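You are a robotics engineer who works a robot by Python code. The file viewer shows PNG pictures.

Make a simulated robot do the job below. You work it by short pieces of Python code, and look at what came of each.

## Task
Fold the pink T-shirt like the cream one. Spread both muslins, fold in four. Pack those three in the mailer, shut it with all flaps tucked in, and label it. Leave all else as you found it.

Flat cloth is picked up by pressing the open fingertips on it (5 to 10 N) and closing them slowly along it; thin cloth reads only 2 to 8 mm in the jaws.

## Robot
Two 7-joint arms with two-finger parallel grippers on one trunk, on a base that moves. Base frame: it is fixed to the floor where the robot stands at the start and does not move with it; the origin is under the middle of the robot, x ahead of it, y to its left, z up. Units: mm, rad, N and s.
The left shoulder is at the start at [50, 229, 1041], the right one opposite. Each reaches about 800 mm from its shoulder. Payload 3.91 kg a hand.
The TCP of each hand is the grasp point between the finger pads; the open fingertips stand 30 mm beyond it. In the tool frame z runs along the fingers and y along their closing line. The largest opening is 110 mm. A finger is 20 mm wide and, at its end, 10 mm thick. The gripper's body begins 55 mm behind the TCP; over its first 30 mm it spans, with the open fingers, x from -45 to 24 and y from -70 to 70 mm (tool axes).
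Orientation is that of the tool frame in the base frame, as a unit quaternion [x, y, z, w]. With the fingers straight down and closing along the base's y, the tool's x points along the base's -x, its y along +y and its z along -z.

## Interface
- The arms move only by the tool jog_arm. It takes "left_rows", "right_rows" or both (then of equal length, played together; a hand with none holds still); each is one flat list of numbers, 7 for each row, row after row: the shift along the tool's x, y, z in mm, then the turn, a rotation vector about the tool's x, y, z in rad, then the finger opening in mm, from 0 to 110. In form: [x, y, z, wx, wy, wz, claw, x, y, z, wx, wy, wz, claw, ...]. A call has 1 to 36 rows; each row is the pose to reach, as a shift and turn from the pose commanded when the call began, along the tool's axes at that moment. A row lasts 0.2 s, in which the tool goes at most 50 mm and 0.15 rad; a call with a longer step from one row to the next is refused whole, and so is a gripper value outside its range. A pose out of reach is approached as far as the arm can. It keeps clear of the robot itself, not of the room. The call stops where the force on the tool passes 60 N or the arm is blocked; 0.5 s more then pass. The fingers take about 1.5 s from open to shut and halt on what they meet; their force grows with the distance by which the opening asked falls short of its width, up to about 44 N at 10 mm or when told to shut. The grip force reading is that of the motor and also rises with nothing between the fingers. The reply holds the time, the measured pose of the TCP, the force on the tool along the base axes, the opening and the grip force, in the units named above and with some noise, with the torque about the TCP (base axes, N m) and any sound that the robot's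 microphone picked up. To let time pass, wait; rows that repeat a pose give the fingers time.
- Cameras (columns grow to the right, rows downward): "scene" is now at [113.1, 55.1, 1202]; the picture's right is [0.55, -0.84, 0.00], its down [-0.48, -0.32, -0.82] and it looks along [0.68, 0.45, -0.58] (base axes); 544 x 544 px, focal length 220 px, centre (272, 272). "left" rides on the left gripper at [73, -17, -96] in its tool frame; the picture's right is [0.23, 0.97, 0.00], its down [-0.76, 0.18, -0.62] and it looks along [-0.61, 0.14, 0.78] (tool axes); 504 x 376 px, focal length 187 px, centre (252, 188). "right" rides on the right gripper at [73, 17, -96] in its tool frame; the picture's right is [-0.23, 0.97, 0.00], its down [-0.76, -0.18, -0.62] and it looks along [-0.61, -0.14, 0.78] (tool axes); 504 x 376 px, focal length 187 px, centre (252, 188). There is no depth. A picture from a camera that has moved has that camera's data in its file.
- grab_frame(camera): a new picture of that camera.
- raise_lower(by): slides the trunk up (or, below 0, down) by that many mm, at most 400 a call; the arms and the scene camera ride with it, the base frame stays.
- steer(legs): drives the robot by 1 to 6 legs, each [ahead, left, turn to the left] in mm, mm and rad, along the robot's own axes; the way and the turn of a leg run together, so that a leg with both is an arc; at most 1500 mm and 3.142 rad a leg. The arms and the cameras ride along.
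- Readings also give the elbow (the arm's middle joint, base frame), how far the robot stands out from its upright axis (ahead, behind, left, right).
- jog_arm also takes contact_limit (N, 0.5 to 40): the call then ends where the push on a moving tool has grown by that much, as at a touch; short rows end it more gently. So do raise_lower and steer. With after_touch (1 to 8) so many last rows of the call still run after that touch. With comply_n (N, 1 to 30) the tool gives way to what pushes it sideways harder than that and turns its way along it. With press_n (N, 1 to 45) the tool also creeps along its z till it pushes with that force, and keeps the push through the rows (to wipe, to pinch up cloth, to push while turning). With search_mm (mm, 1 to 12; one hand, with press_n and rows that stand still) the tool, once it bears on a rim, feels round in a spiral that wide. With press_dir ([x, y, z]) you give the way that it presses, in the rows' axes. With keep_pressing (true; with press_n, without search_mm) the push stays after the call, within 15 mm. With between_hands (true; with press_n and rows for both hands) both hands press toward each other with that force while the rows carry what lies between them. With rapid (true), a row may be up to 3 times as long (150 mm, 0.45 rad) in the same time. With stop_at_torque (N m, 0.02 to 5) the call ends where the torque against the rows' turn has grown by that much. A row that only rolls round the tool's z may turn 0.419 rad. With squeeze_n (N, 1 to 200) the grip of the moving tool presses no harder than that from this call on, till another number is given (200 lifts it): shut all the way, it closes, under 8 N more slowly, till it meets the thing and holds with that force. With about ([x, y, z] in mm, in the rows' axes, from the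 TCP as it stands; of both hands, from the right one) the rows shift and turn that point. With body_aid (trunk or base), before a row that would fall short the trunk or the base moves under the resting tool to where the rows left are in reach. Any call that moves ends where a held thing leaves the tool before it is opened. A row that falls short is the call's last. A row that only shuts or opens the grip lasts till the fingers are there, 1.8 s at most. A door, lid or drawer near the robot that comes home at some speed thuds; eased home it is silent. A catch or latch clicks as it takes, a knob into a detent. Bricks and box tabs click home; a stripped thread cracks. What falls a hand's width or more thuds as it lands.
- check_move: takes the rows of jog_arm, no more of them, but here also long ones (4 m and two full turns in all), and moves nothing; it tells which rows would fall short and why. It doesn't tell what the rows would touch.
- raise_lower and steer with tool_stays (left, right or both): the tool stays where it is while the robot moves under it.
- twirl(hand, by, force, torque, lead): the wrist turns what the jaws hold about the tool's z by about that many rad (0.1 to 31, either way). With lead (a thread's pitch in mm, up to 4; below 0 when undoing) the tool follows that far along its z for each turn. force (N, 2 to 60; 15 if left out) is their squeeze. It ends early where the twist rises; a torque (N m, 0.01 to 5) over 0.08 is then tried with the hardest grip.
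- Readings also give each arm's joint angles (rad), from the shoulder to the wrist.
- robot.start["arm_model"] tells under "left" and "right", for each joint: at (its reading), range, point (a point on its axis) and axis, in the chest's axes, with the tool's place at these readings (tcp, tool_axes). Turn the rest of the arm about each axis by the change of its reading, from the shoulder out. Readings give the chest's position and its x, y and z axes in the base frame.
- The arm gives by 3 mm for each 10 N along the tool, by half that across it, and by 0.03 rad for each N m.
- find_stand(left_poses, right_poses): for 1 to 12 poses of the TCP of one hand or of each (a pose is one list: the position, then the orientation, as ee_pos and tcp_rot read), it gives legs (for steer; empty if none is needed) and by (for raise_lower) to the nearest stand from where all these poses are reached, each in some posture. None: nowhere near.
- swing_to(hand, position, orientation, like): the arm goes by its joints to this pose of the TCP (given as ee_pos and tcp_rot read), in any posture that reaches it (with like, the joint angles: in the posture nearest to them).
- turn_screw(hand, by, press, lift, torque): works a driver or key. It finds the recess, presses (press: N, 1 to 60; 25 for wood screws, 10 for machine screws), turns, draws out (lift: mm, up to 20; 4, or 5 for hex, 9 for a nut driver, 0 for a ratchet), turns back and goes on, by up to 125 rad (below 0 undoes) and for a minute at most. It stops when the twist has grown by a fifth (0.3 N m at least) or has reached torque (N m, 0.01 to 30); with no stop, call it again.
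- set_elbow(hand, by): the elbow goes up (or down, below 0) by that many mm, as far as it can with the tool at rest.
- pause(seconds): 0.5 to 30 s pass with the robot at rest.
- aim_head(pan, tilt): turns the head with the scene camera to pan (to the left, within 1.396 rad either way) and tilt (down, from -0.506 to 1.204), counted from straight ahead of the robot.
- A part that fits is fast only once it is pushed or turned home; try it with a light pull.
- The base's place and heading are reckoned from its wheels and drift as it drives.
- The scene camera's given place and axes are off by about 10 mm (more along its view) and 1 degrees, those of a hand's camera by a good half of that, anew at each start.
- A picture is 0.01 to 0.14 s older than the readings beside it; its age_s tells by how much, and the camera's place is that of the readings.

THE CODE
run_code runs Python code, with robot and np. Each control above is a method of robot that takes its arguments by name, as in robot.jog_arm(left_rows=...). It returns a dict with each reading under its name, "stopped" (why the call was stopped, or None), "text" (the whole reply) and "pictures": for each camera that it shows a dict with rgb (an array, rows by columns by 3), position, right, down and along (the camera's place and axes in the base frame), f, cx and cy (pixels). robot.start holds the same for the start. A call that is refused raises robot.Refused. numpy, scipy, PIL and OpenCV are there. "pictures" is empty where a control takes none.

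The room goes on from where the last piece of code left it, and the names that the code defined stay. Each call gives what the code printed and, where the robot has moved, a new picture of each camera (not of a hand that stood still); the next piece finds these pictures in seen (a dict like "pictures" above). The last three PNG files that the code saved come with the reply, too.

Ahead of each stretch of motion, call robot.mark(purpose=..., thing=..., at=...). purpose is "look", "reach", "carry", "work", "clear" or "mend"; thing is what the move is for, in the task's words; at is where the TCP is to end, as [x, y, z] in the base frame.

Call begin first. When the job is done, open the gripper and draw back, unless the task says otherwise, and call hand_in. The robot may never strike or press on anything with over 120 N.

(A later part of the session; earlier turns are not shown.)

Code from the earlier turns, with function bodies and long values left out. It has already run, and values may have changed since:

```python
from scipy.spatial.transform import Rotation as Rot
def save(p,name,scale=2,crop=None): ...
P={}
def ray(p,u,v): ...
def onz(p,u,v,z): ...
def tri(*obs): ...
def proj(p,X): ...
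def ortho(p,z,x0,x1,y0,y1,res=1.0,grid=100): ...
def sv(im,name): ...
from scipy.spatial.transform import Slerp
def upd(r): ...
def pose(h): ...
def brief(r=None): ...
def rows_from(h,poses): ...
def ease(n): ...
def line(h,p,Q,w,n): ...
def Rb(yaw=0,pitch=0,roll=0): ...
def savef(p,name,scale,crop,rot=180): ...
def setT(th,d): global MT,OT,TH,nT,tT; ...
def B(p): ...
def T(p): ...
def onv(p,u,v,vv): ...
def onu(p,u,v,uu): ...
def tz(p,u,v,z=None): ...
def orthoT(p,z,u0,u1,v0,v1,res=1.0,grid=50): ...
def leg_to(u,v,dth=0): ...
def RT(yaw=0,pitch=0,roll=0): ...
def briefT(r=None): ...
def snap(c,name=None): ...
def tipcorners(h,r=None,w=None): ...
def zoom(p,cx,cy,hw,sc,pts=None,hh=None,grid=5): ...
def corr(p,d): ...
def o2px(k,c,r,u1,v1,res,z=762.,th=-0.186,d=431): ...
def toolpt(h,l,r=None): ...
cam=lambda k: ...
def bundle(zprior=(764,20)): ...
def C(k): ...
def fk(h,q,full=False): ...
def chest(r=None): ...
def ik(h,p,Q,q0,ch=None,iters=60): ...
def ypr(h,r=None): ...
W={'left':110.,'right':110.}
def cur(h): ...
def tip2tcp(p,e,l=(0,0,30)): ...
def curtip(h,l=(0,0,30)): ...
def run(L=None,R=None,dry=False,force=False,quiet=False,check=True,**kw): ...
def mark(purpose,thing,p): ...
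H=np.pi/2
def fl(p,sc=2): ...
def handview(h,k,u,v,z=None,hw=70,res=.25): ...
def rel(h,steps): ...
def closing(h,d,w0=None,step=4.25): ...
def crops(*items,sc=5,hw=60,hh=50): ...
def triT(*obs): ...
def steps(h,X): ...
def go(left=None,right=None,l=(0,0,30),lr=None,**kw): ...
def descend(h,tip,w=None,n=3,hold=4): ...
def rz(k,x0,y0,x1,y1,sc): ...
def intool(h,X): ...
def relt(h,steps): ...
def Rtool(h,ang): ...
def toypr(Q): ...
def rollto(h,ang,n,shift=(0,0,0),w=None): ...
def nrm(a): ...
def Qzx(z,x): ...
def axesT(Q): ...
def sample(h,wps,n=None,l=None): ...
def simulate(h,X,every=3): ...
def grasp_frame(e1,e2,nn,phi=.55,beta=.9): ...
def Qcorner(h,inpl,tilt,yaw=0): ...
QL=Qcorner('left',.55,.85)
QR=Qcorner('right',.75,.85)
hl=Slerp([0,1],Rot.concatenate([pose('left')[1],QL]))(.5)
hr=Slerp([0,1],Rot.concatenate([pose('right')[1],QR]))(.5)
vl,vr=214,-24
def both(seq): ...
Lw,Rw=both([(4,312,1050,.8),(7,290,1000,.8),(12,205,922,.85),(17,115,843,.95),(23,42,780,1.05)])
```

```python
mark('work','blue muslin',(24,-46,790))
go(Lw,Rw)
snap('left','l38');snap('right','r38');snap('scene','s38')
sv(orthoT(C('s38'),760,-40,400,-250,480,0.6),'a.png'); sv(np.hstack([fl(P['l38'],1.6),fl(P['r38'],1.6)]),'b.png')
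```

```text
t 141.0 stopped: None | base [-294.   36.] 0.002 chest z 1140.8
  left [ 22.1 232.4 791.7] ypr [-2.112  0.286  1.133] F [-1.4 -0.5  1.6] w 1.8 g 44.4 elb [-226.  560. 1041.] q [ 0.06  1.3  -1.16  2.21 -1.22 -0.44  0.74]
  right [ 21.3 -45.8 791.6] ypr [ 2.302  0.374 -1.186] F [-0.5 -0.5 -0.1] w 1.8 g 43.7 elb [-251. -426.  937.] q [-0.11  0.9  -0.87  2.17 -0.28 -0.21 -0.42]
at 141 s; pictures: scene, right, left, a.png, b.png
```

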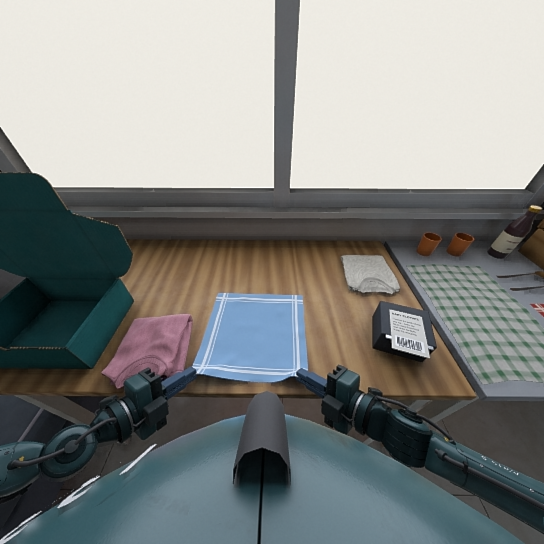

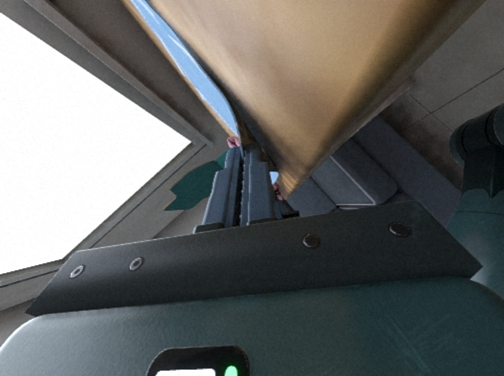

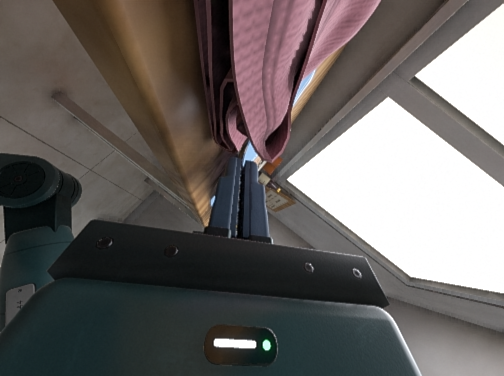

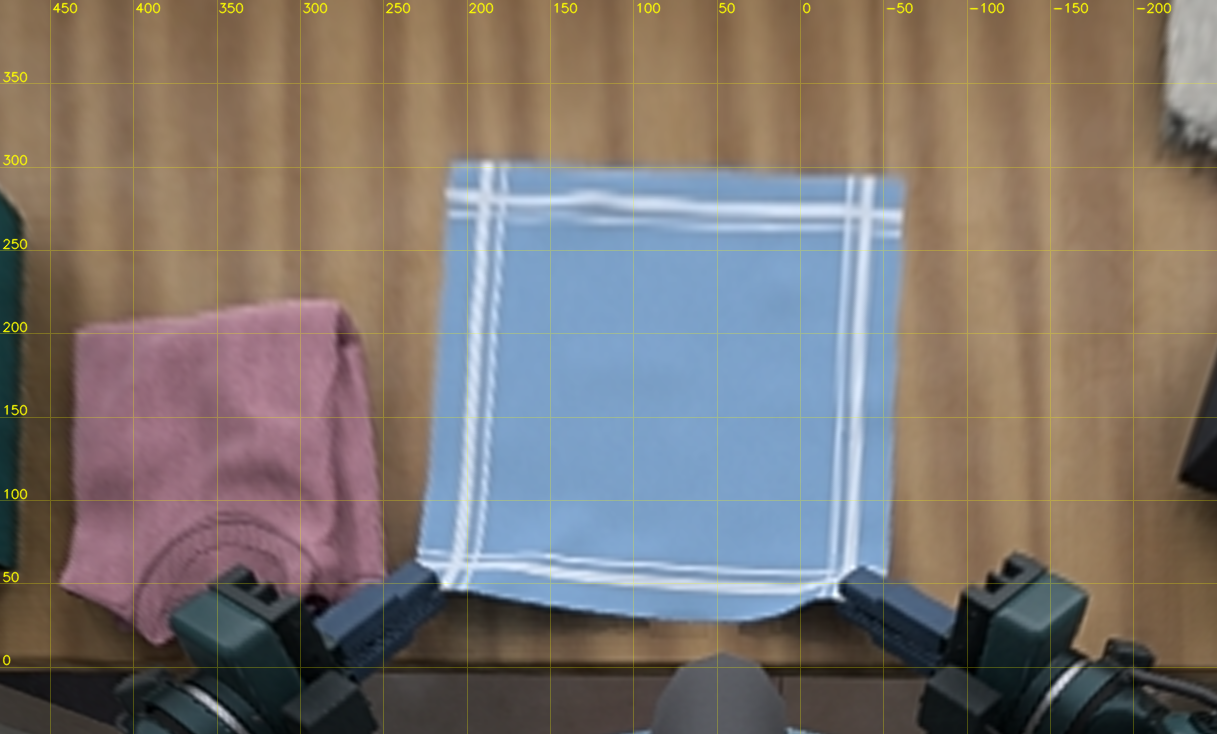

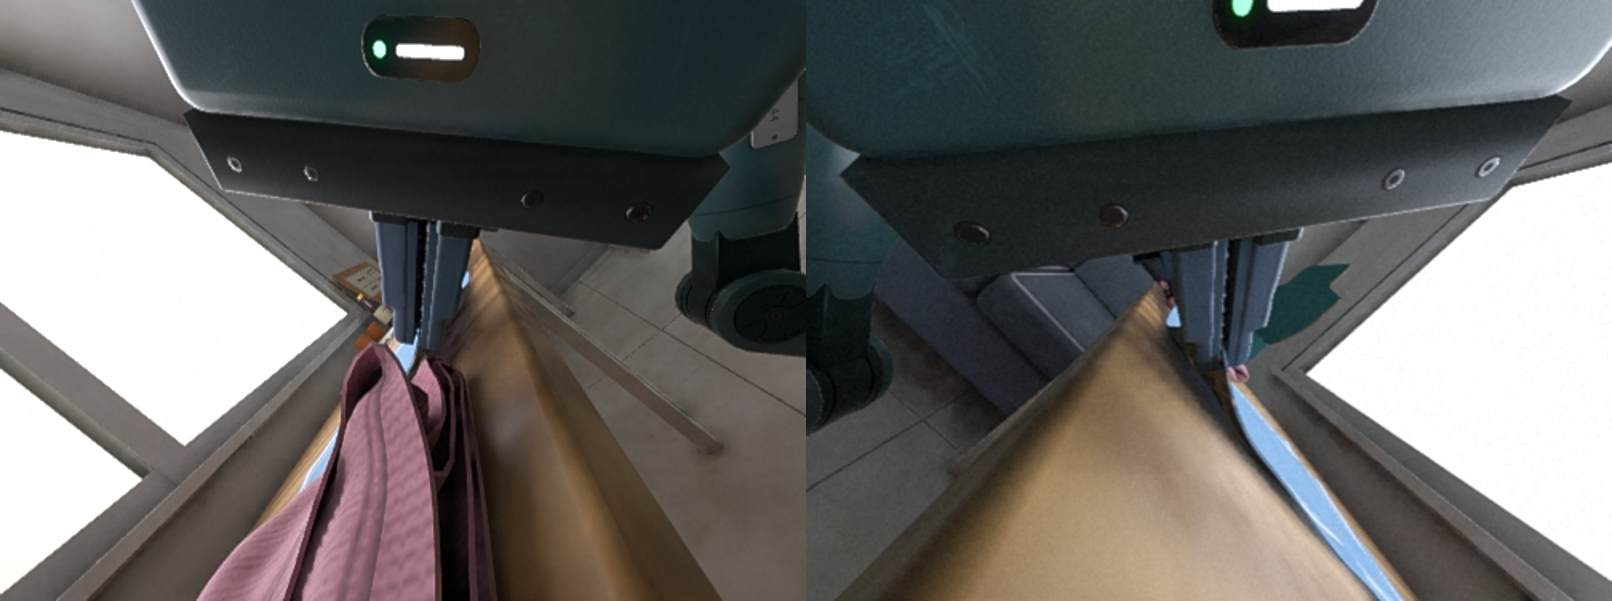

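```python
def back(h,d,up=0): 
    return curtip(h)-d*(pose(h)[1].apply([0,0,1])@MT)+[0,0,up]
QL=pose('left')[1];QR=pose('right')[1]
Lw=[(2,back('left',3),QL,12),(4,back('left',26,6),QL,16),(9,(90,215,860),Qcorner('left',.35,.6),26),(16,(255,198,825),(-H,.1,.08),28),(19,(283,196,785),(-H,.08,0),28)]
Rw=[(2,back('right',3),QR,12),(4,back('right',26,6),QR,16),(9,(90,-45,860),Qcorner('right',.45,.6),26),(16,(250,-50,825),(H,.1,-.08),28),(19,(275,-50,785),(H,.08,0),28)]
mark('clear','blue muslin',back('right',56,6))
go(Lw[:3],Rw[:3],quiet=True)
snap('scene','s39')
mark('reach','blue muslin',(275,-52,815))
sh=lambda ws,k0:[(w[0]-k0,)+tuple(w[1:]) for w in ws]
go(sh(Lw[3:],9),sh(Rw[3:],9))
snap('left','l40');snap('right','r40');snap('scene','s40')
sv(orthoT(C('s40'),760,-40,400,-250,480,0.7),'a.png')
sv(np.hstack([handview('left','l40',283,196,759),handview('right','r40',275,-50,759)]),'b.png')
```

```text
t 146.6 stopped: None | base [-294.   36.] 0.002 chest z 1140.6
  left [282.3 200.  814. ] ypr [-1.565  0.073 -0.006] F [-0.2  0.4  0.2] w 27.2 g 0.1 elb [  29.  372. 1028.] q [ 1.15  0.41 -1.24  1.08  1.23 -1.48 -0.96]
  right [275.2 -52.7 815. ] ypr [ 1.568  0.08  -0.004] F [-0.5  0.3 -0.4] w 26.2 g 0.1 elb [  30. -244.  999.] q [ 1.06  0.22 -1.05  1.05  1.   -1.58 -0.89]
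at 147 s; pictures: scene, right, left, a.png, b.png
```

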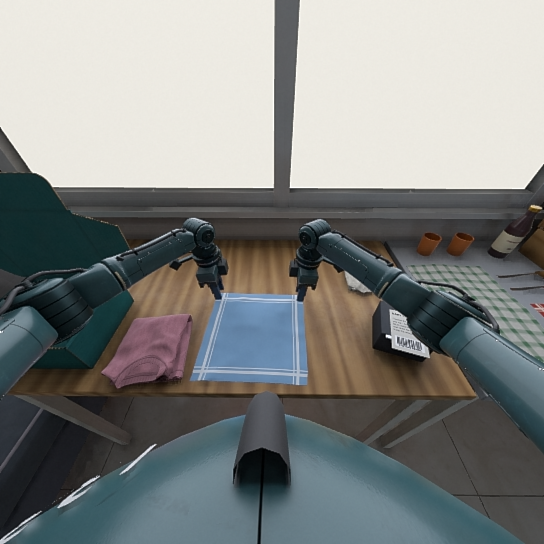

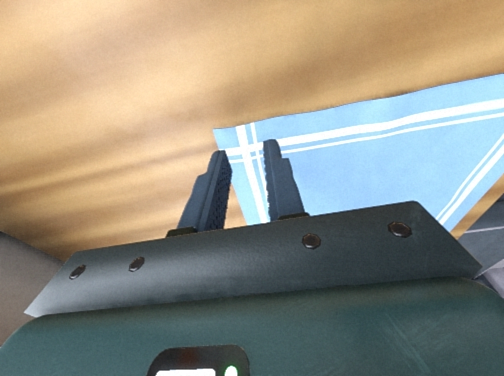

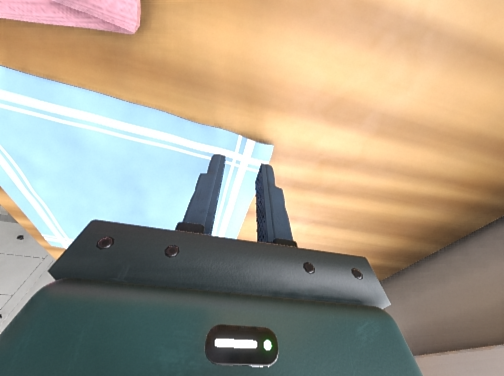

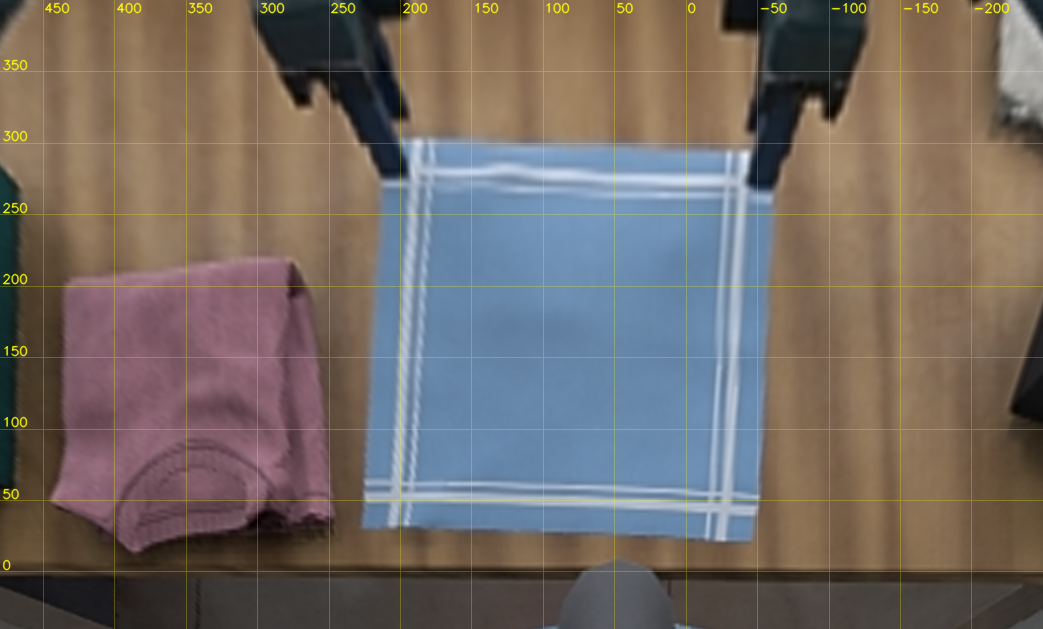

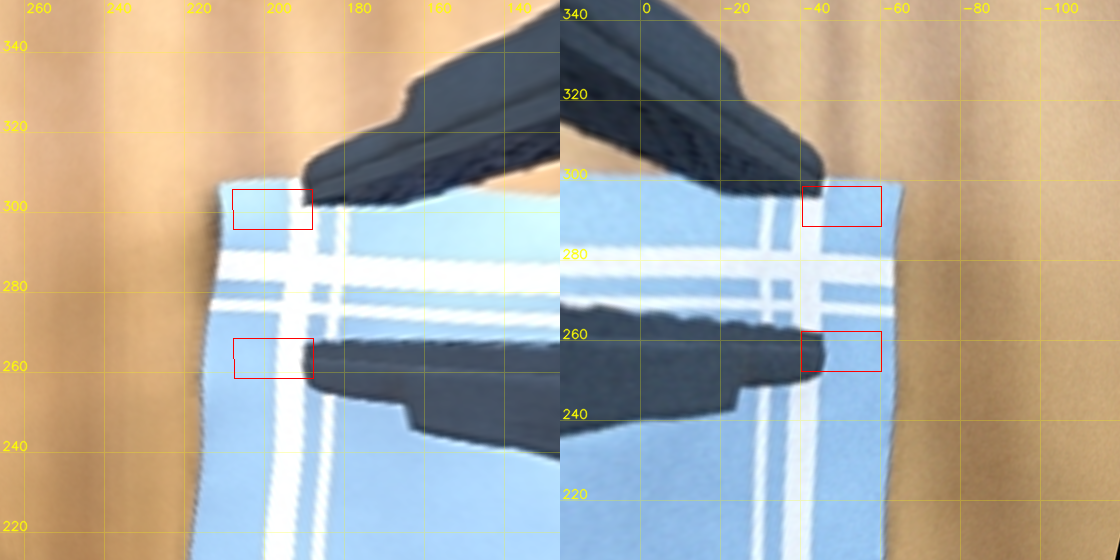

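```python
def pinch(left=None,right=None,dl=None,dr=None,N=7,hold=4,thing='blue muslin'):
    h='right' if right is not None else 'left'
    mark('reach',thing,np.asarray(right if right is not None else left,float)+[0,0,24])
    r=run(descend('left',left,hold=hold) if left is not None else None,descend('right',right,hold=hold) if right is not None else None,press_n=N,quiet=True)
    hs=[k for k,x in(('left',left),('right',right)) if x is not None]
    print([(k,curtip(k).round(1),r[k+'_ft_force'][2]) for k in hs])
    if min(r[k+'_ft_force'][2] for k in hs)<.55*N:
        r=run(*[rel(k,[((0,0,0),W[k])]*4) if k in hs else None for k in('left','right')],press_n=N,quiet=True)
        print([(k,curtip(k).round(1),r[k+'_ft_force'][2]) for k in hs])
    mark('work',thing,cur(h))
    return run(closing('left',dl) if left is not None else None,closing('right',dr) if right is not None else None,press_n=N)
pinch((288,199,765),(281,-51,765),(-11,0,0),(-11,0,0))
snap('left','l41');snap('right','r41'); sv(crops('l41','r41'),'a.png')
```

```text
[('left', array([288.8, 197. , 759.6]), 7.9), ('right', array([280.9, -50.2, 760.1]), 7.0)]
t 149.9 stopped: None | base [-294.   36.] 0.002 chest z 1140.6
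  left [278.8 199.5 789.5] ypr [-1.571  0.076  0.007] F [ 1.7 -0.9  6.6] w 0.0 g 34.1 elb [  24.  370. 1016.] q [ 1.11  0.41 -1.25  1.07  1.2  -1.42 -0.96]
  right [270.5 -51.8 790. ] ypr [ 1.574  0.081 -0.013] F [1.7 0.1 6.6] w 0.0 g 34.4 elb [  25. -242.  987.] q [ 1.02  0.22 -1.06  1.04  0.98 -1.52 -0.9 ]
at 150 s; pictures: scene, right, left, a.png
```

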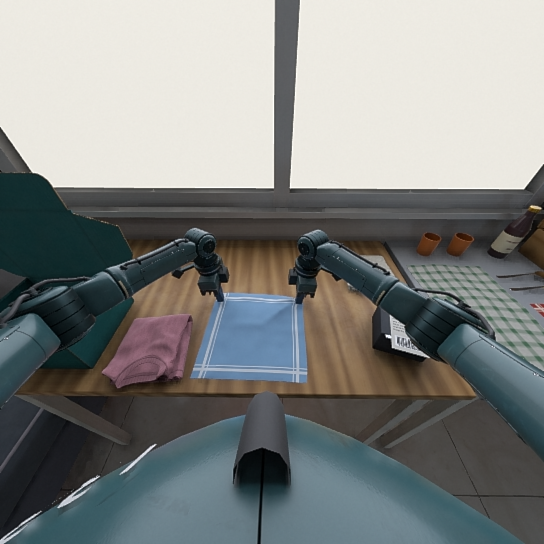

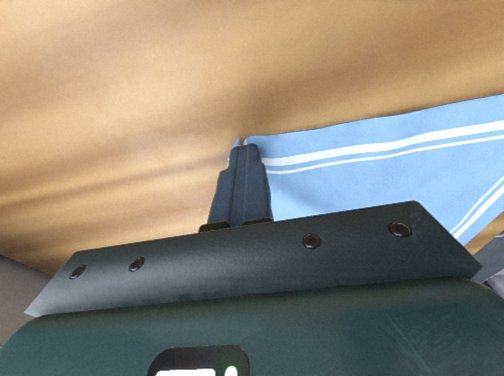

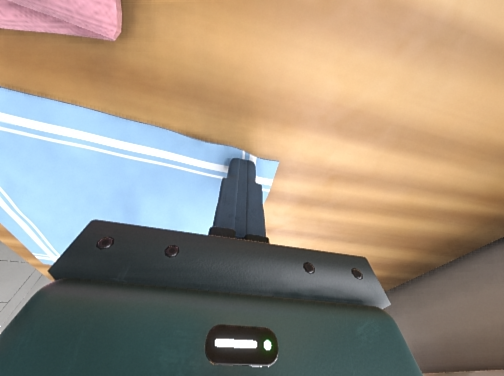

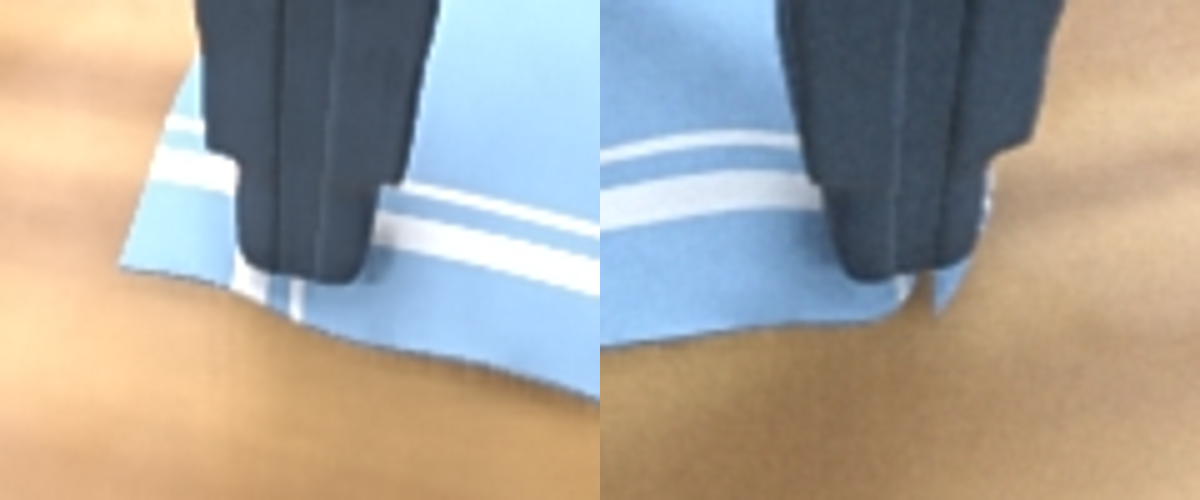

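```python
mark('mend','blue muslin',(268,-52,805))
go([(2,(279,197,772),(-H,.05,0),0),(5,(283,198,778),(-H,0,0),38)],[(3,(268,-50,775),(H,.08,0),0)])
snap('left','l42');snap('right','r42'); sv(crops('l42','r42'),'a.png')
sv(np.hstack([handview('left','l42',283,196,759),handview('right','r42',275,-50,759)]),'b.png')
```

```text
t 151.2 stopped: None | base [-294.   36.] 0.002 chest z 1140.5
  left [281.7 199.  803.5] ypr [-1.569  0.004 -0.011] F [-0.1  0.1  0.1] w 38.0 g 0.0 elb [  32.  361. 1025.] q [ 1.15  0.37 -1.27  1.04  1.18 -1.5  -0.94]
  right [267.3 -53.4 800.3] ypr [1.566 0.079 0.01 ] F [-0.7 -0.  -0.6] w 0.0 g 34.0 elb [  25. -245.  990.] q [ 1.02  0.22 -1.05  1.06  1.   -1.57 -0.89]
at 151 s; pictures: scene, right, left, a.png, b.png
```

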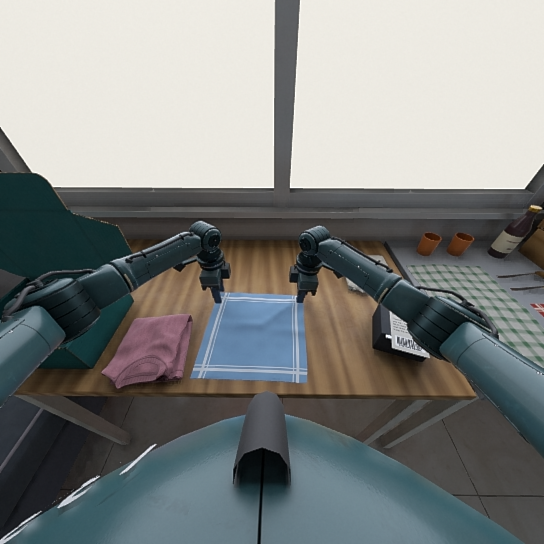

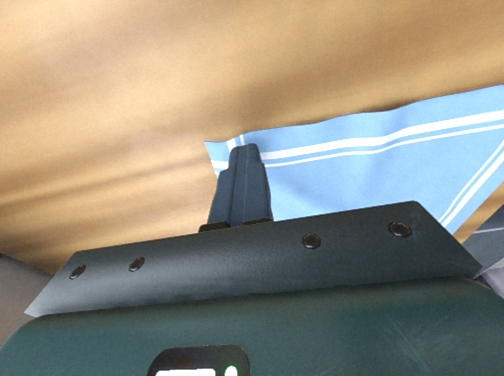

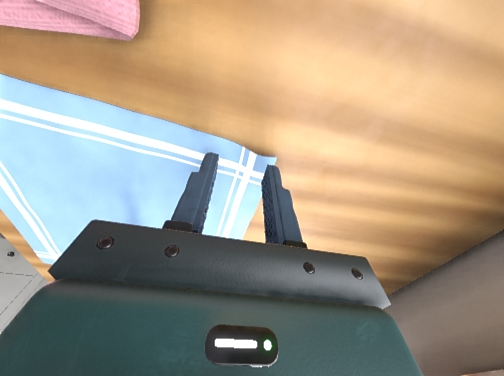

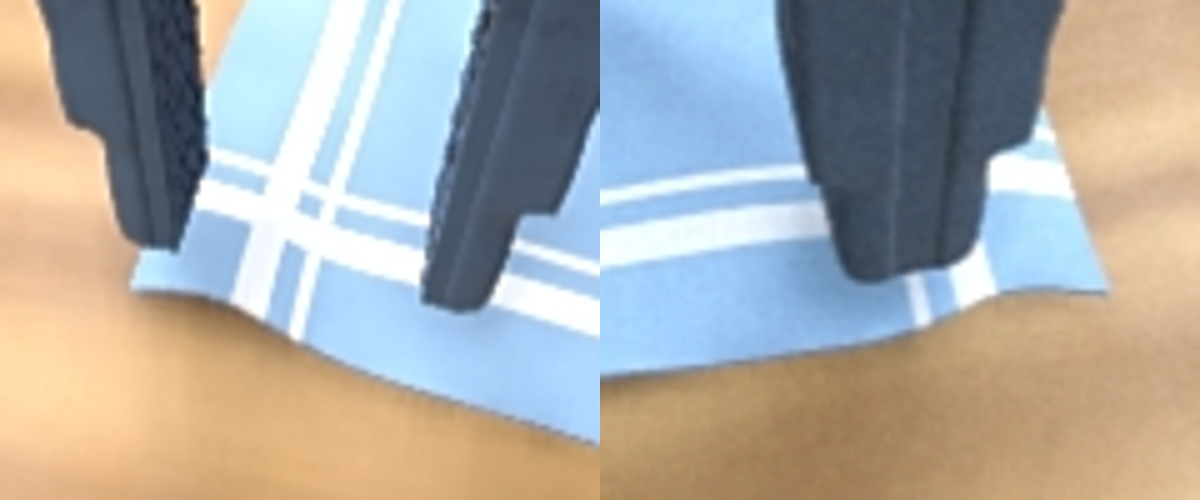

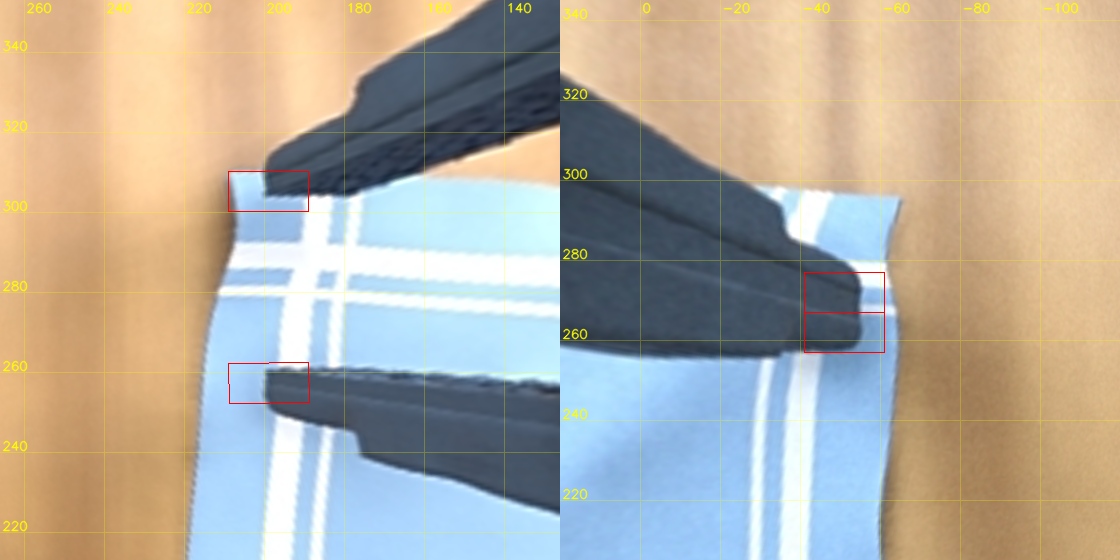

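```python
go([(4,(280,196,774),(-H,0,0),41)],[(2,(267,-50,776),(H,.04,0),20),(4,(265,-49,774),(H,0,0),41)],quiet=True)
pinch((280,196,764),(265,-49,764),(-6,0,0),(-6,0,0),N=8)
snap('left','l43');snap('right','r43'); sv(crops('l43','r43'),'a.png')
```

```text
[('left', array([280.5, 196. , 759.1]), 7.5), ('right', array([265.1, -49.1, 759.2]), 8.3)]
t 163.9 stopped: None | base [-294.   36.] 0.002 chest z 1140.6
  left [274.7 195.6 788.8] ypr [-1.565 -0.005  0.004] F [0.5 0.2 8.6] w 2.4 g 43.8 elb [  28.  361. 1016.] q [ 1.12  0.38 -1.27  1.07  1.14 -1.47 -0.91]
  right [259.6 -48.6 789.4] ypr [ 1.573  0.001 -0.008] F [2.  0.6 7.8] w 2.4 g 43.9 elb [  25. -237.  987.] q [ 1.02  0.2  -1.09  1.07  0.93 -1.58 -0.84]
at 164 s; pictures: scene, right, left, a.png
```

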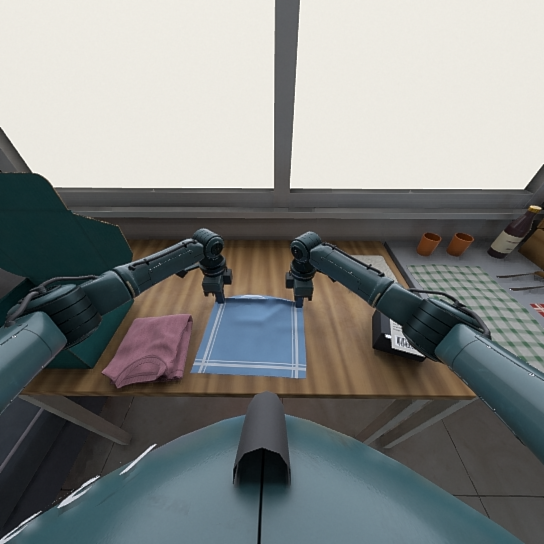

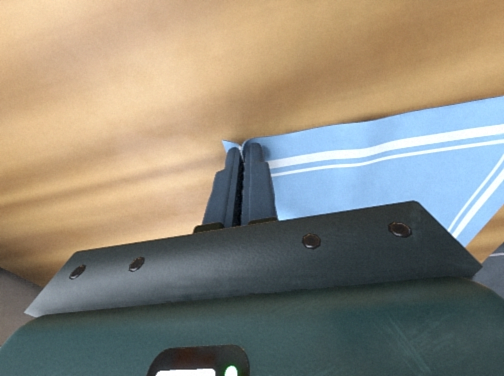

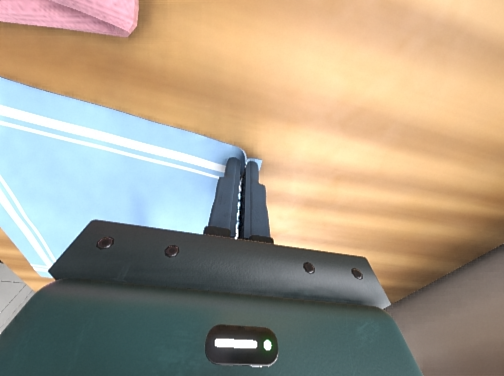

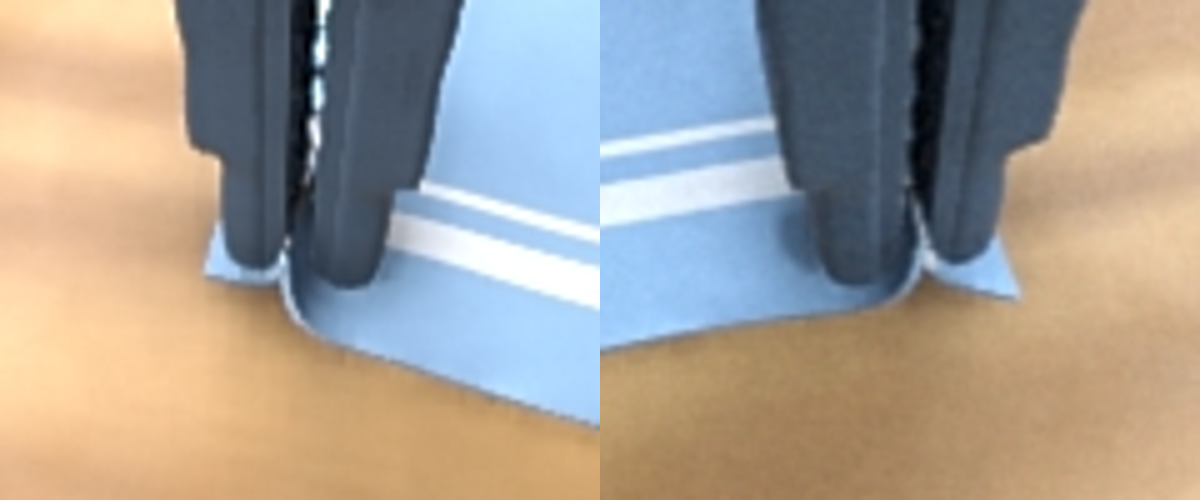

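```python
_sample0=sample
def sample(h,wps,n=None,l=None):
    X=_sample0(h,wps,n,l); last=W[h]; out=[]; wf=X[-1][2]
    for p,Q,w in X:
        if abs(w-last)>=4 and (abs(w-wf)>=4 or abs(w-wf)<1e-6): last=w
        elif abs(w-wf)<4 and abs(wf-last)>=4: last=wf
        out.append((p,Q,last))
    return out
def bluemask(im):
    a=im.astype(int); return ((a[...,2]-a[...,0])>25)|((a.min(-1)>170)&(a[...,2]>=a[...,0]))
snap('scene','s43')
sv(orthoT(C('s43'),759,-20,340,-120,300,0.45,20),'a.png')
```

```text
at 164 s; pictures: a.png
```

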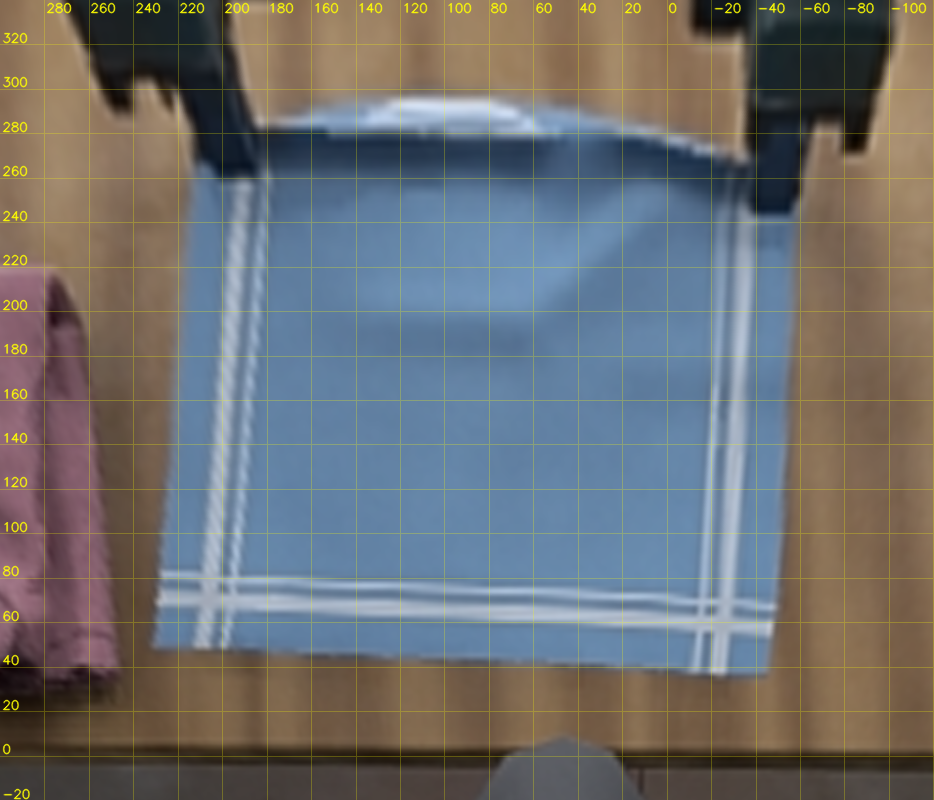

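```python
yw=-0.05
seq=[(3,.07,798,.12),(6,.3,830,.32),(9,.62,832,.55),(12,.87,806,.78),(15,1,779,.92)]
l0,l1=np.array([274.7,195.7]),np.array([110,210]); r0,r1=np.array([259.6,-48.6]),np.array([102,-38])
Lw=[(k,np.r_[l0+(l1-l0)*f,z],Qcorner('left',0,t,yw*f),0) for k,f,z,t in seq]
Rw=[(k,np.r_[r0+(r1-r0)*f,z],Qcorner('right',0,t,yw*f),0) for k,f,z,t in seq]
mark('work','blue muslin',(78,-37,797))
go(Lw,Rw)
snap('left','l44');snap('right','r44');snap('scene','s44')
sv(orthoT(C('s44'),763,-20,300,-120,300,0.45,20),'a.png'); sv(np.hstack([fl(P['l44'],1.6),fl(P['r44'],1.6)]),'b.png')
```

```text
t 168.0 stopped: None | base [-294.   36.] 0.002 chest z 1140.6
  left [ 86.3 212.4 793.2] ypr [-1.627  0.004  0.915] F [-1.1 -2.   1.5] w 2.5 g 43.8 elb [-129.  507.  980.] q [ 0.6   0.95 -1.52  2.27 -0.28 -1.27  0.01]
  right [ 77.  -36.5 794.2] ypr [ 1.521 -0.001 -0.912] F [-0.5  1.  -0.2] w 2.4 g 44.2 elb [ -77. -329.  915.] q [ 0.63  0.52 -1.57  2.14 -0.28 -1.65  0.01]
at 168 s; pictures: scene, right, left, a.png, b.png
```

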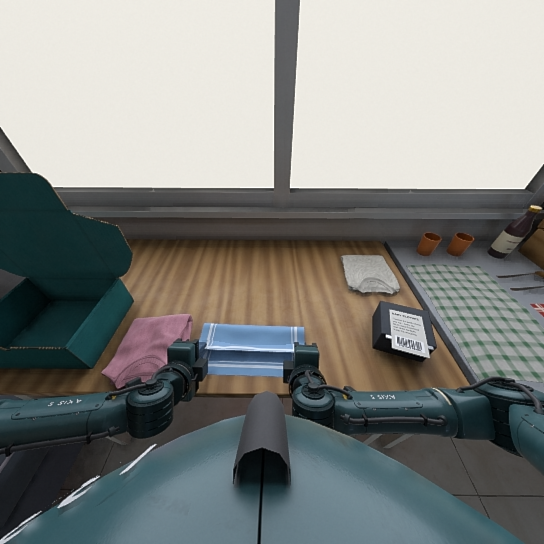

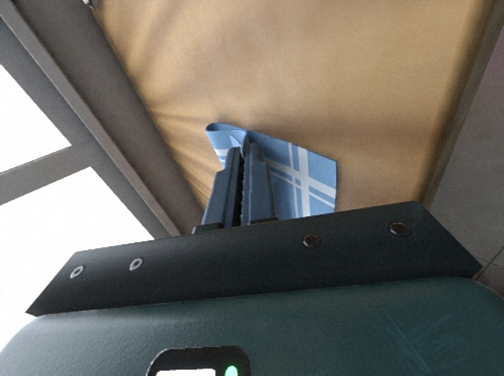

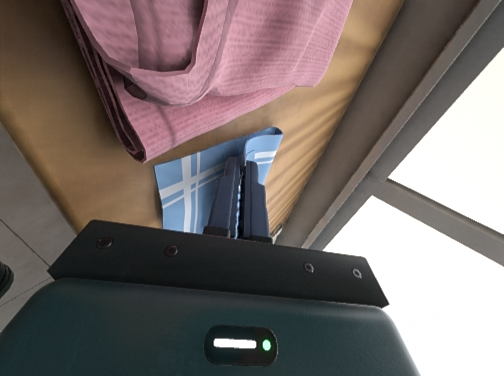

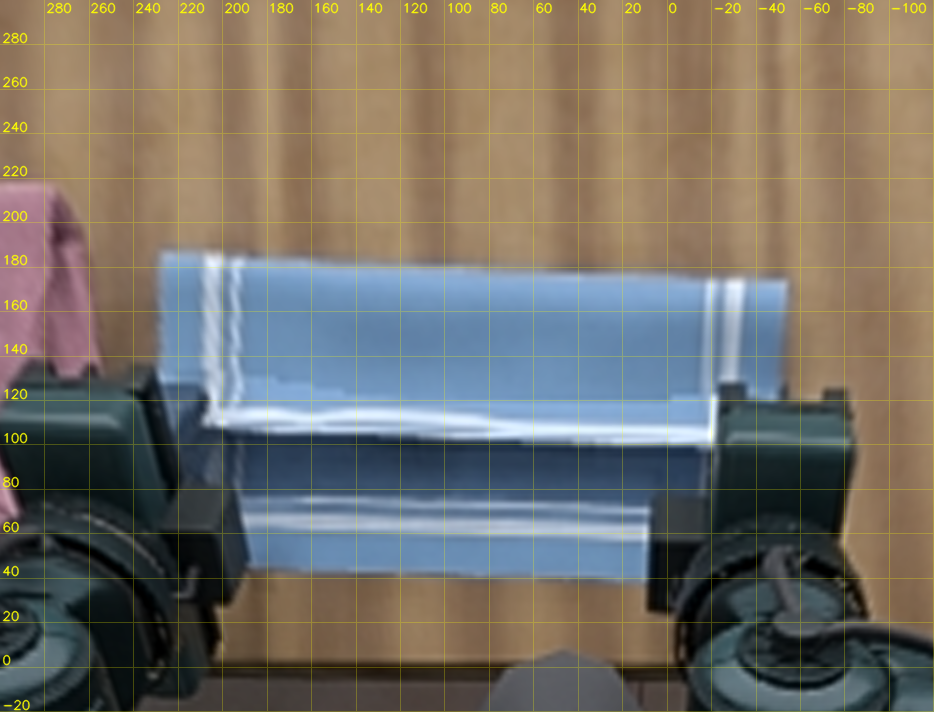

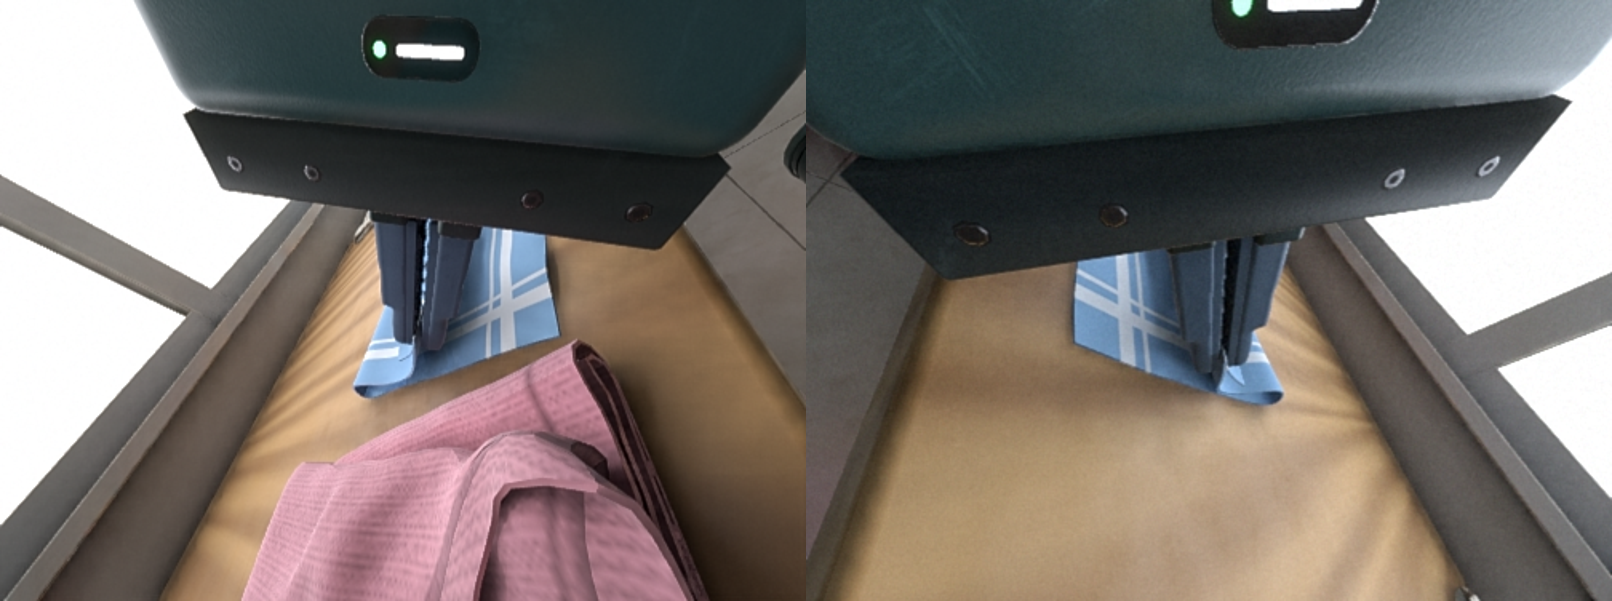

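```python
QL=pose('left')[1];QR=pose('right')[1]
Lw=[(2,back('left',3),QL,14),(5,back('left',40,-8),QL,18),(10,(75,150,850),(-1.15,0,.45),30),(19,(108,-15,812),(-.05,0,0),41)]
Rw=[(2,back('right',3),QR,14),(5,back('right',40,-8),QR,18),(11,(75,-120,875),(1.45,.25,-.45),30),(19,(95,-185,905),(1.35,.4,-.2),41)]
mark('clear','blue muslin',back('left',70,-8))
go(Lw[:3],[Rw[0],Rw[1],(10,(70,-105,865),(1.45,.2,-.5),30)],quiet=True)
snap('scene','s45')
sv(orthoT(C('s45'),761,-20,300,-120,300,0.45,20),'a.png')
snap('left','l45');snap('right','r45'); sv(np.hstack([fl(P['l45'],1.6),fl(P['r45'],1.6)]),'b.png')
```

```text
at 171 s; pictures: scene, right, left, a.png, b.png
```

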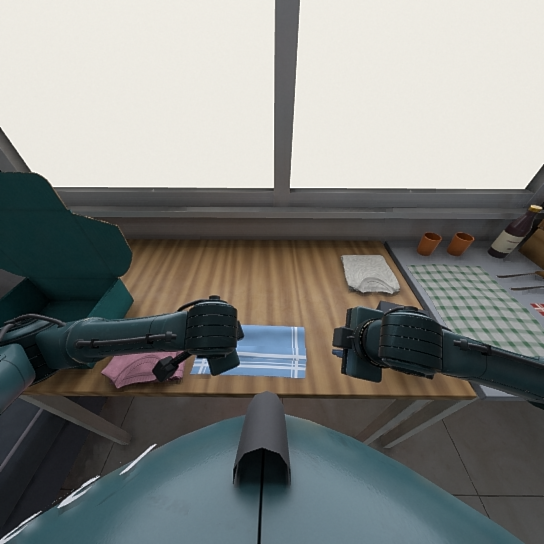

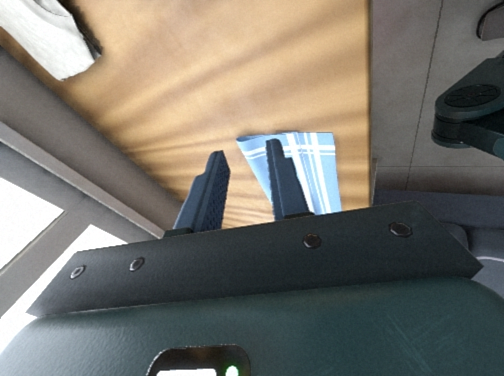

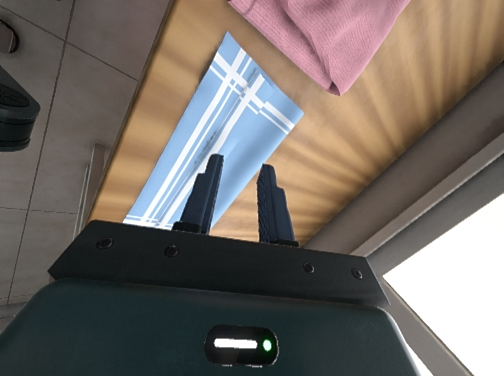

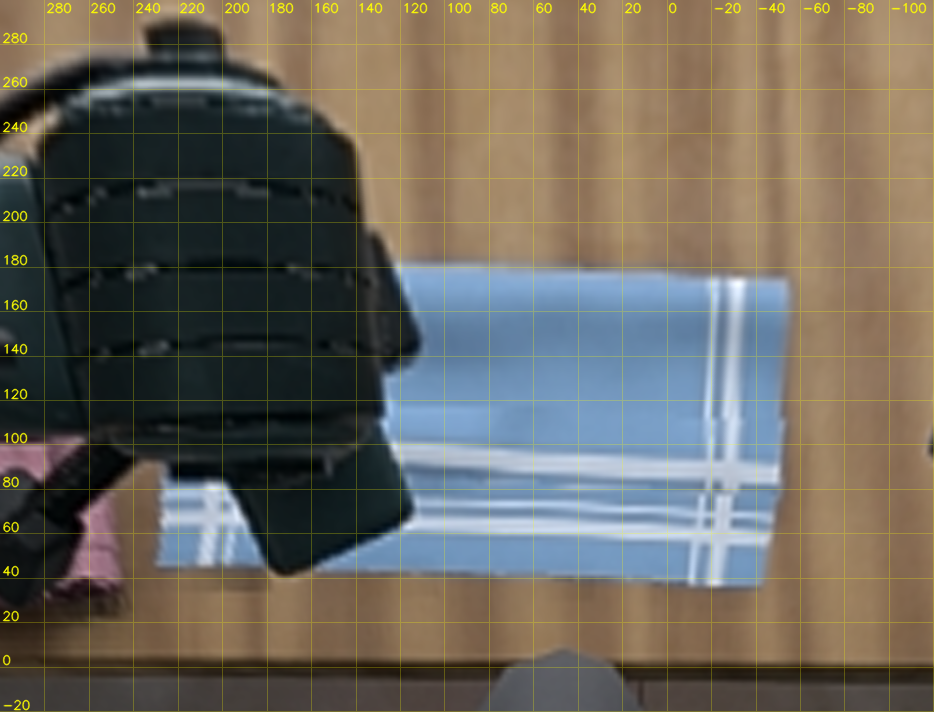

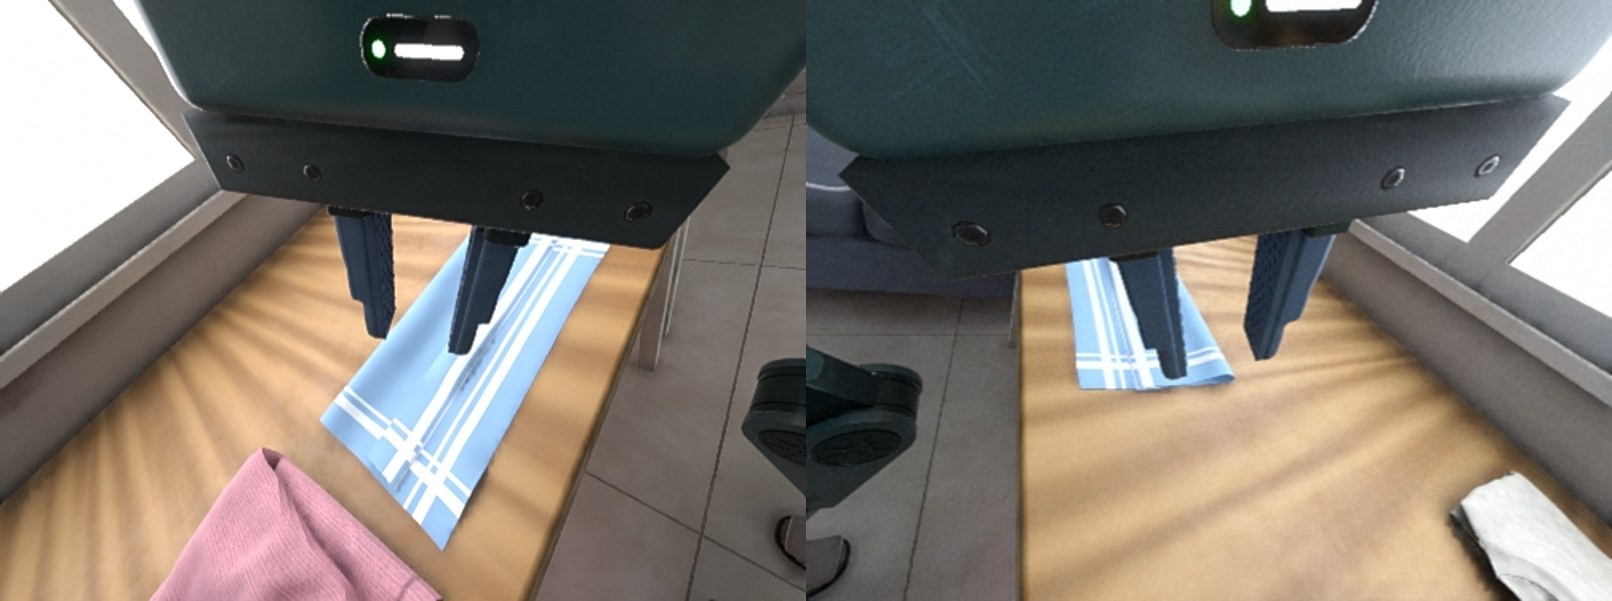

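```python
mark('mend','blue muslin',(152,-36,815))
Lw=[(5,(130,195,822),(-1.5,0,.15),38),(9,(163,211,786),(-H-.05,0,0),38)]
Rw=[(5,(125,-55,828),(1.5,.06,-.15),38),(9,(152,-36,786),(H-.05,0,0),38)]
go(Lw,Rw)
snap('left','l46');snap('right','r46')
sv(np.hstack([handview('left','l46',150,205,762),handview('right','r46',140,-36,762)]),'b.png')
sv(crops('l46','r46',hw=90,hh=60,sc=4),'a.png')
```

```text
t 173.6 stopped: None | base [-294.   36.] 0.002 chest z 1141.0
  left [162.2 210.9 814.6] ypr [-1.617  0.006 -0.002] F [-0.4 -0.3  0.2] w 38.0 g 0.1 elb [ -21.  449. 1019.] q [ 1.04  0.7  -1.3   1.72  1.17 -1.54 -0.64]
  right [153.1 -36.4 815.4] ypr [ 1.516 -0.001 -0.002] F [-0.7  0.2 -0.3] w 37.6 g 0.0 elb [  -3. -291.  968.] q [ 0.92  0.38 -1.15  1.64  0.97 -1.73 -0.44]
at 174 s; pictures: scene, right, left, b.png, a.png
```

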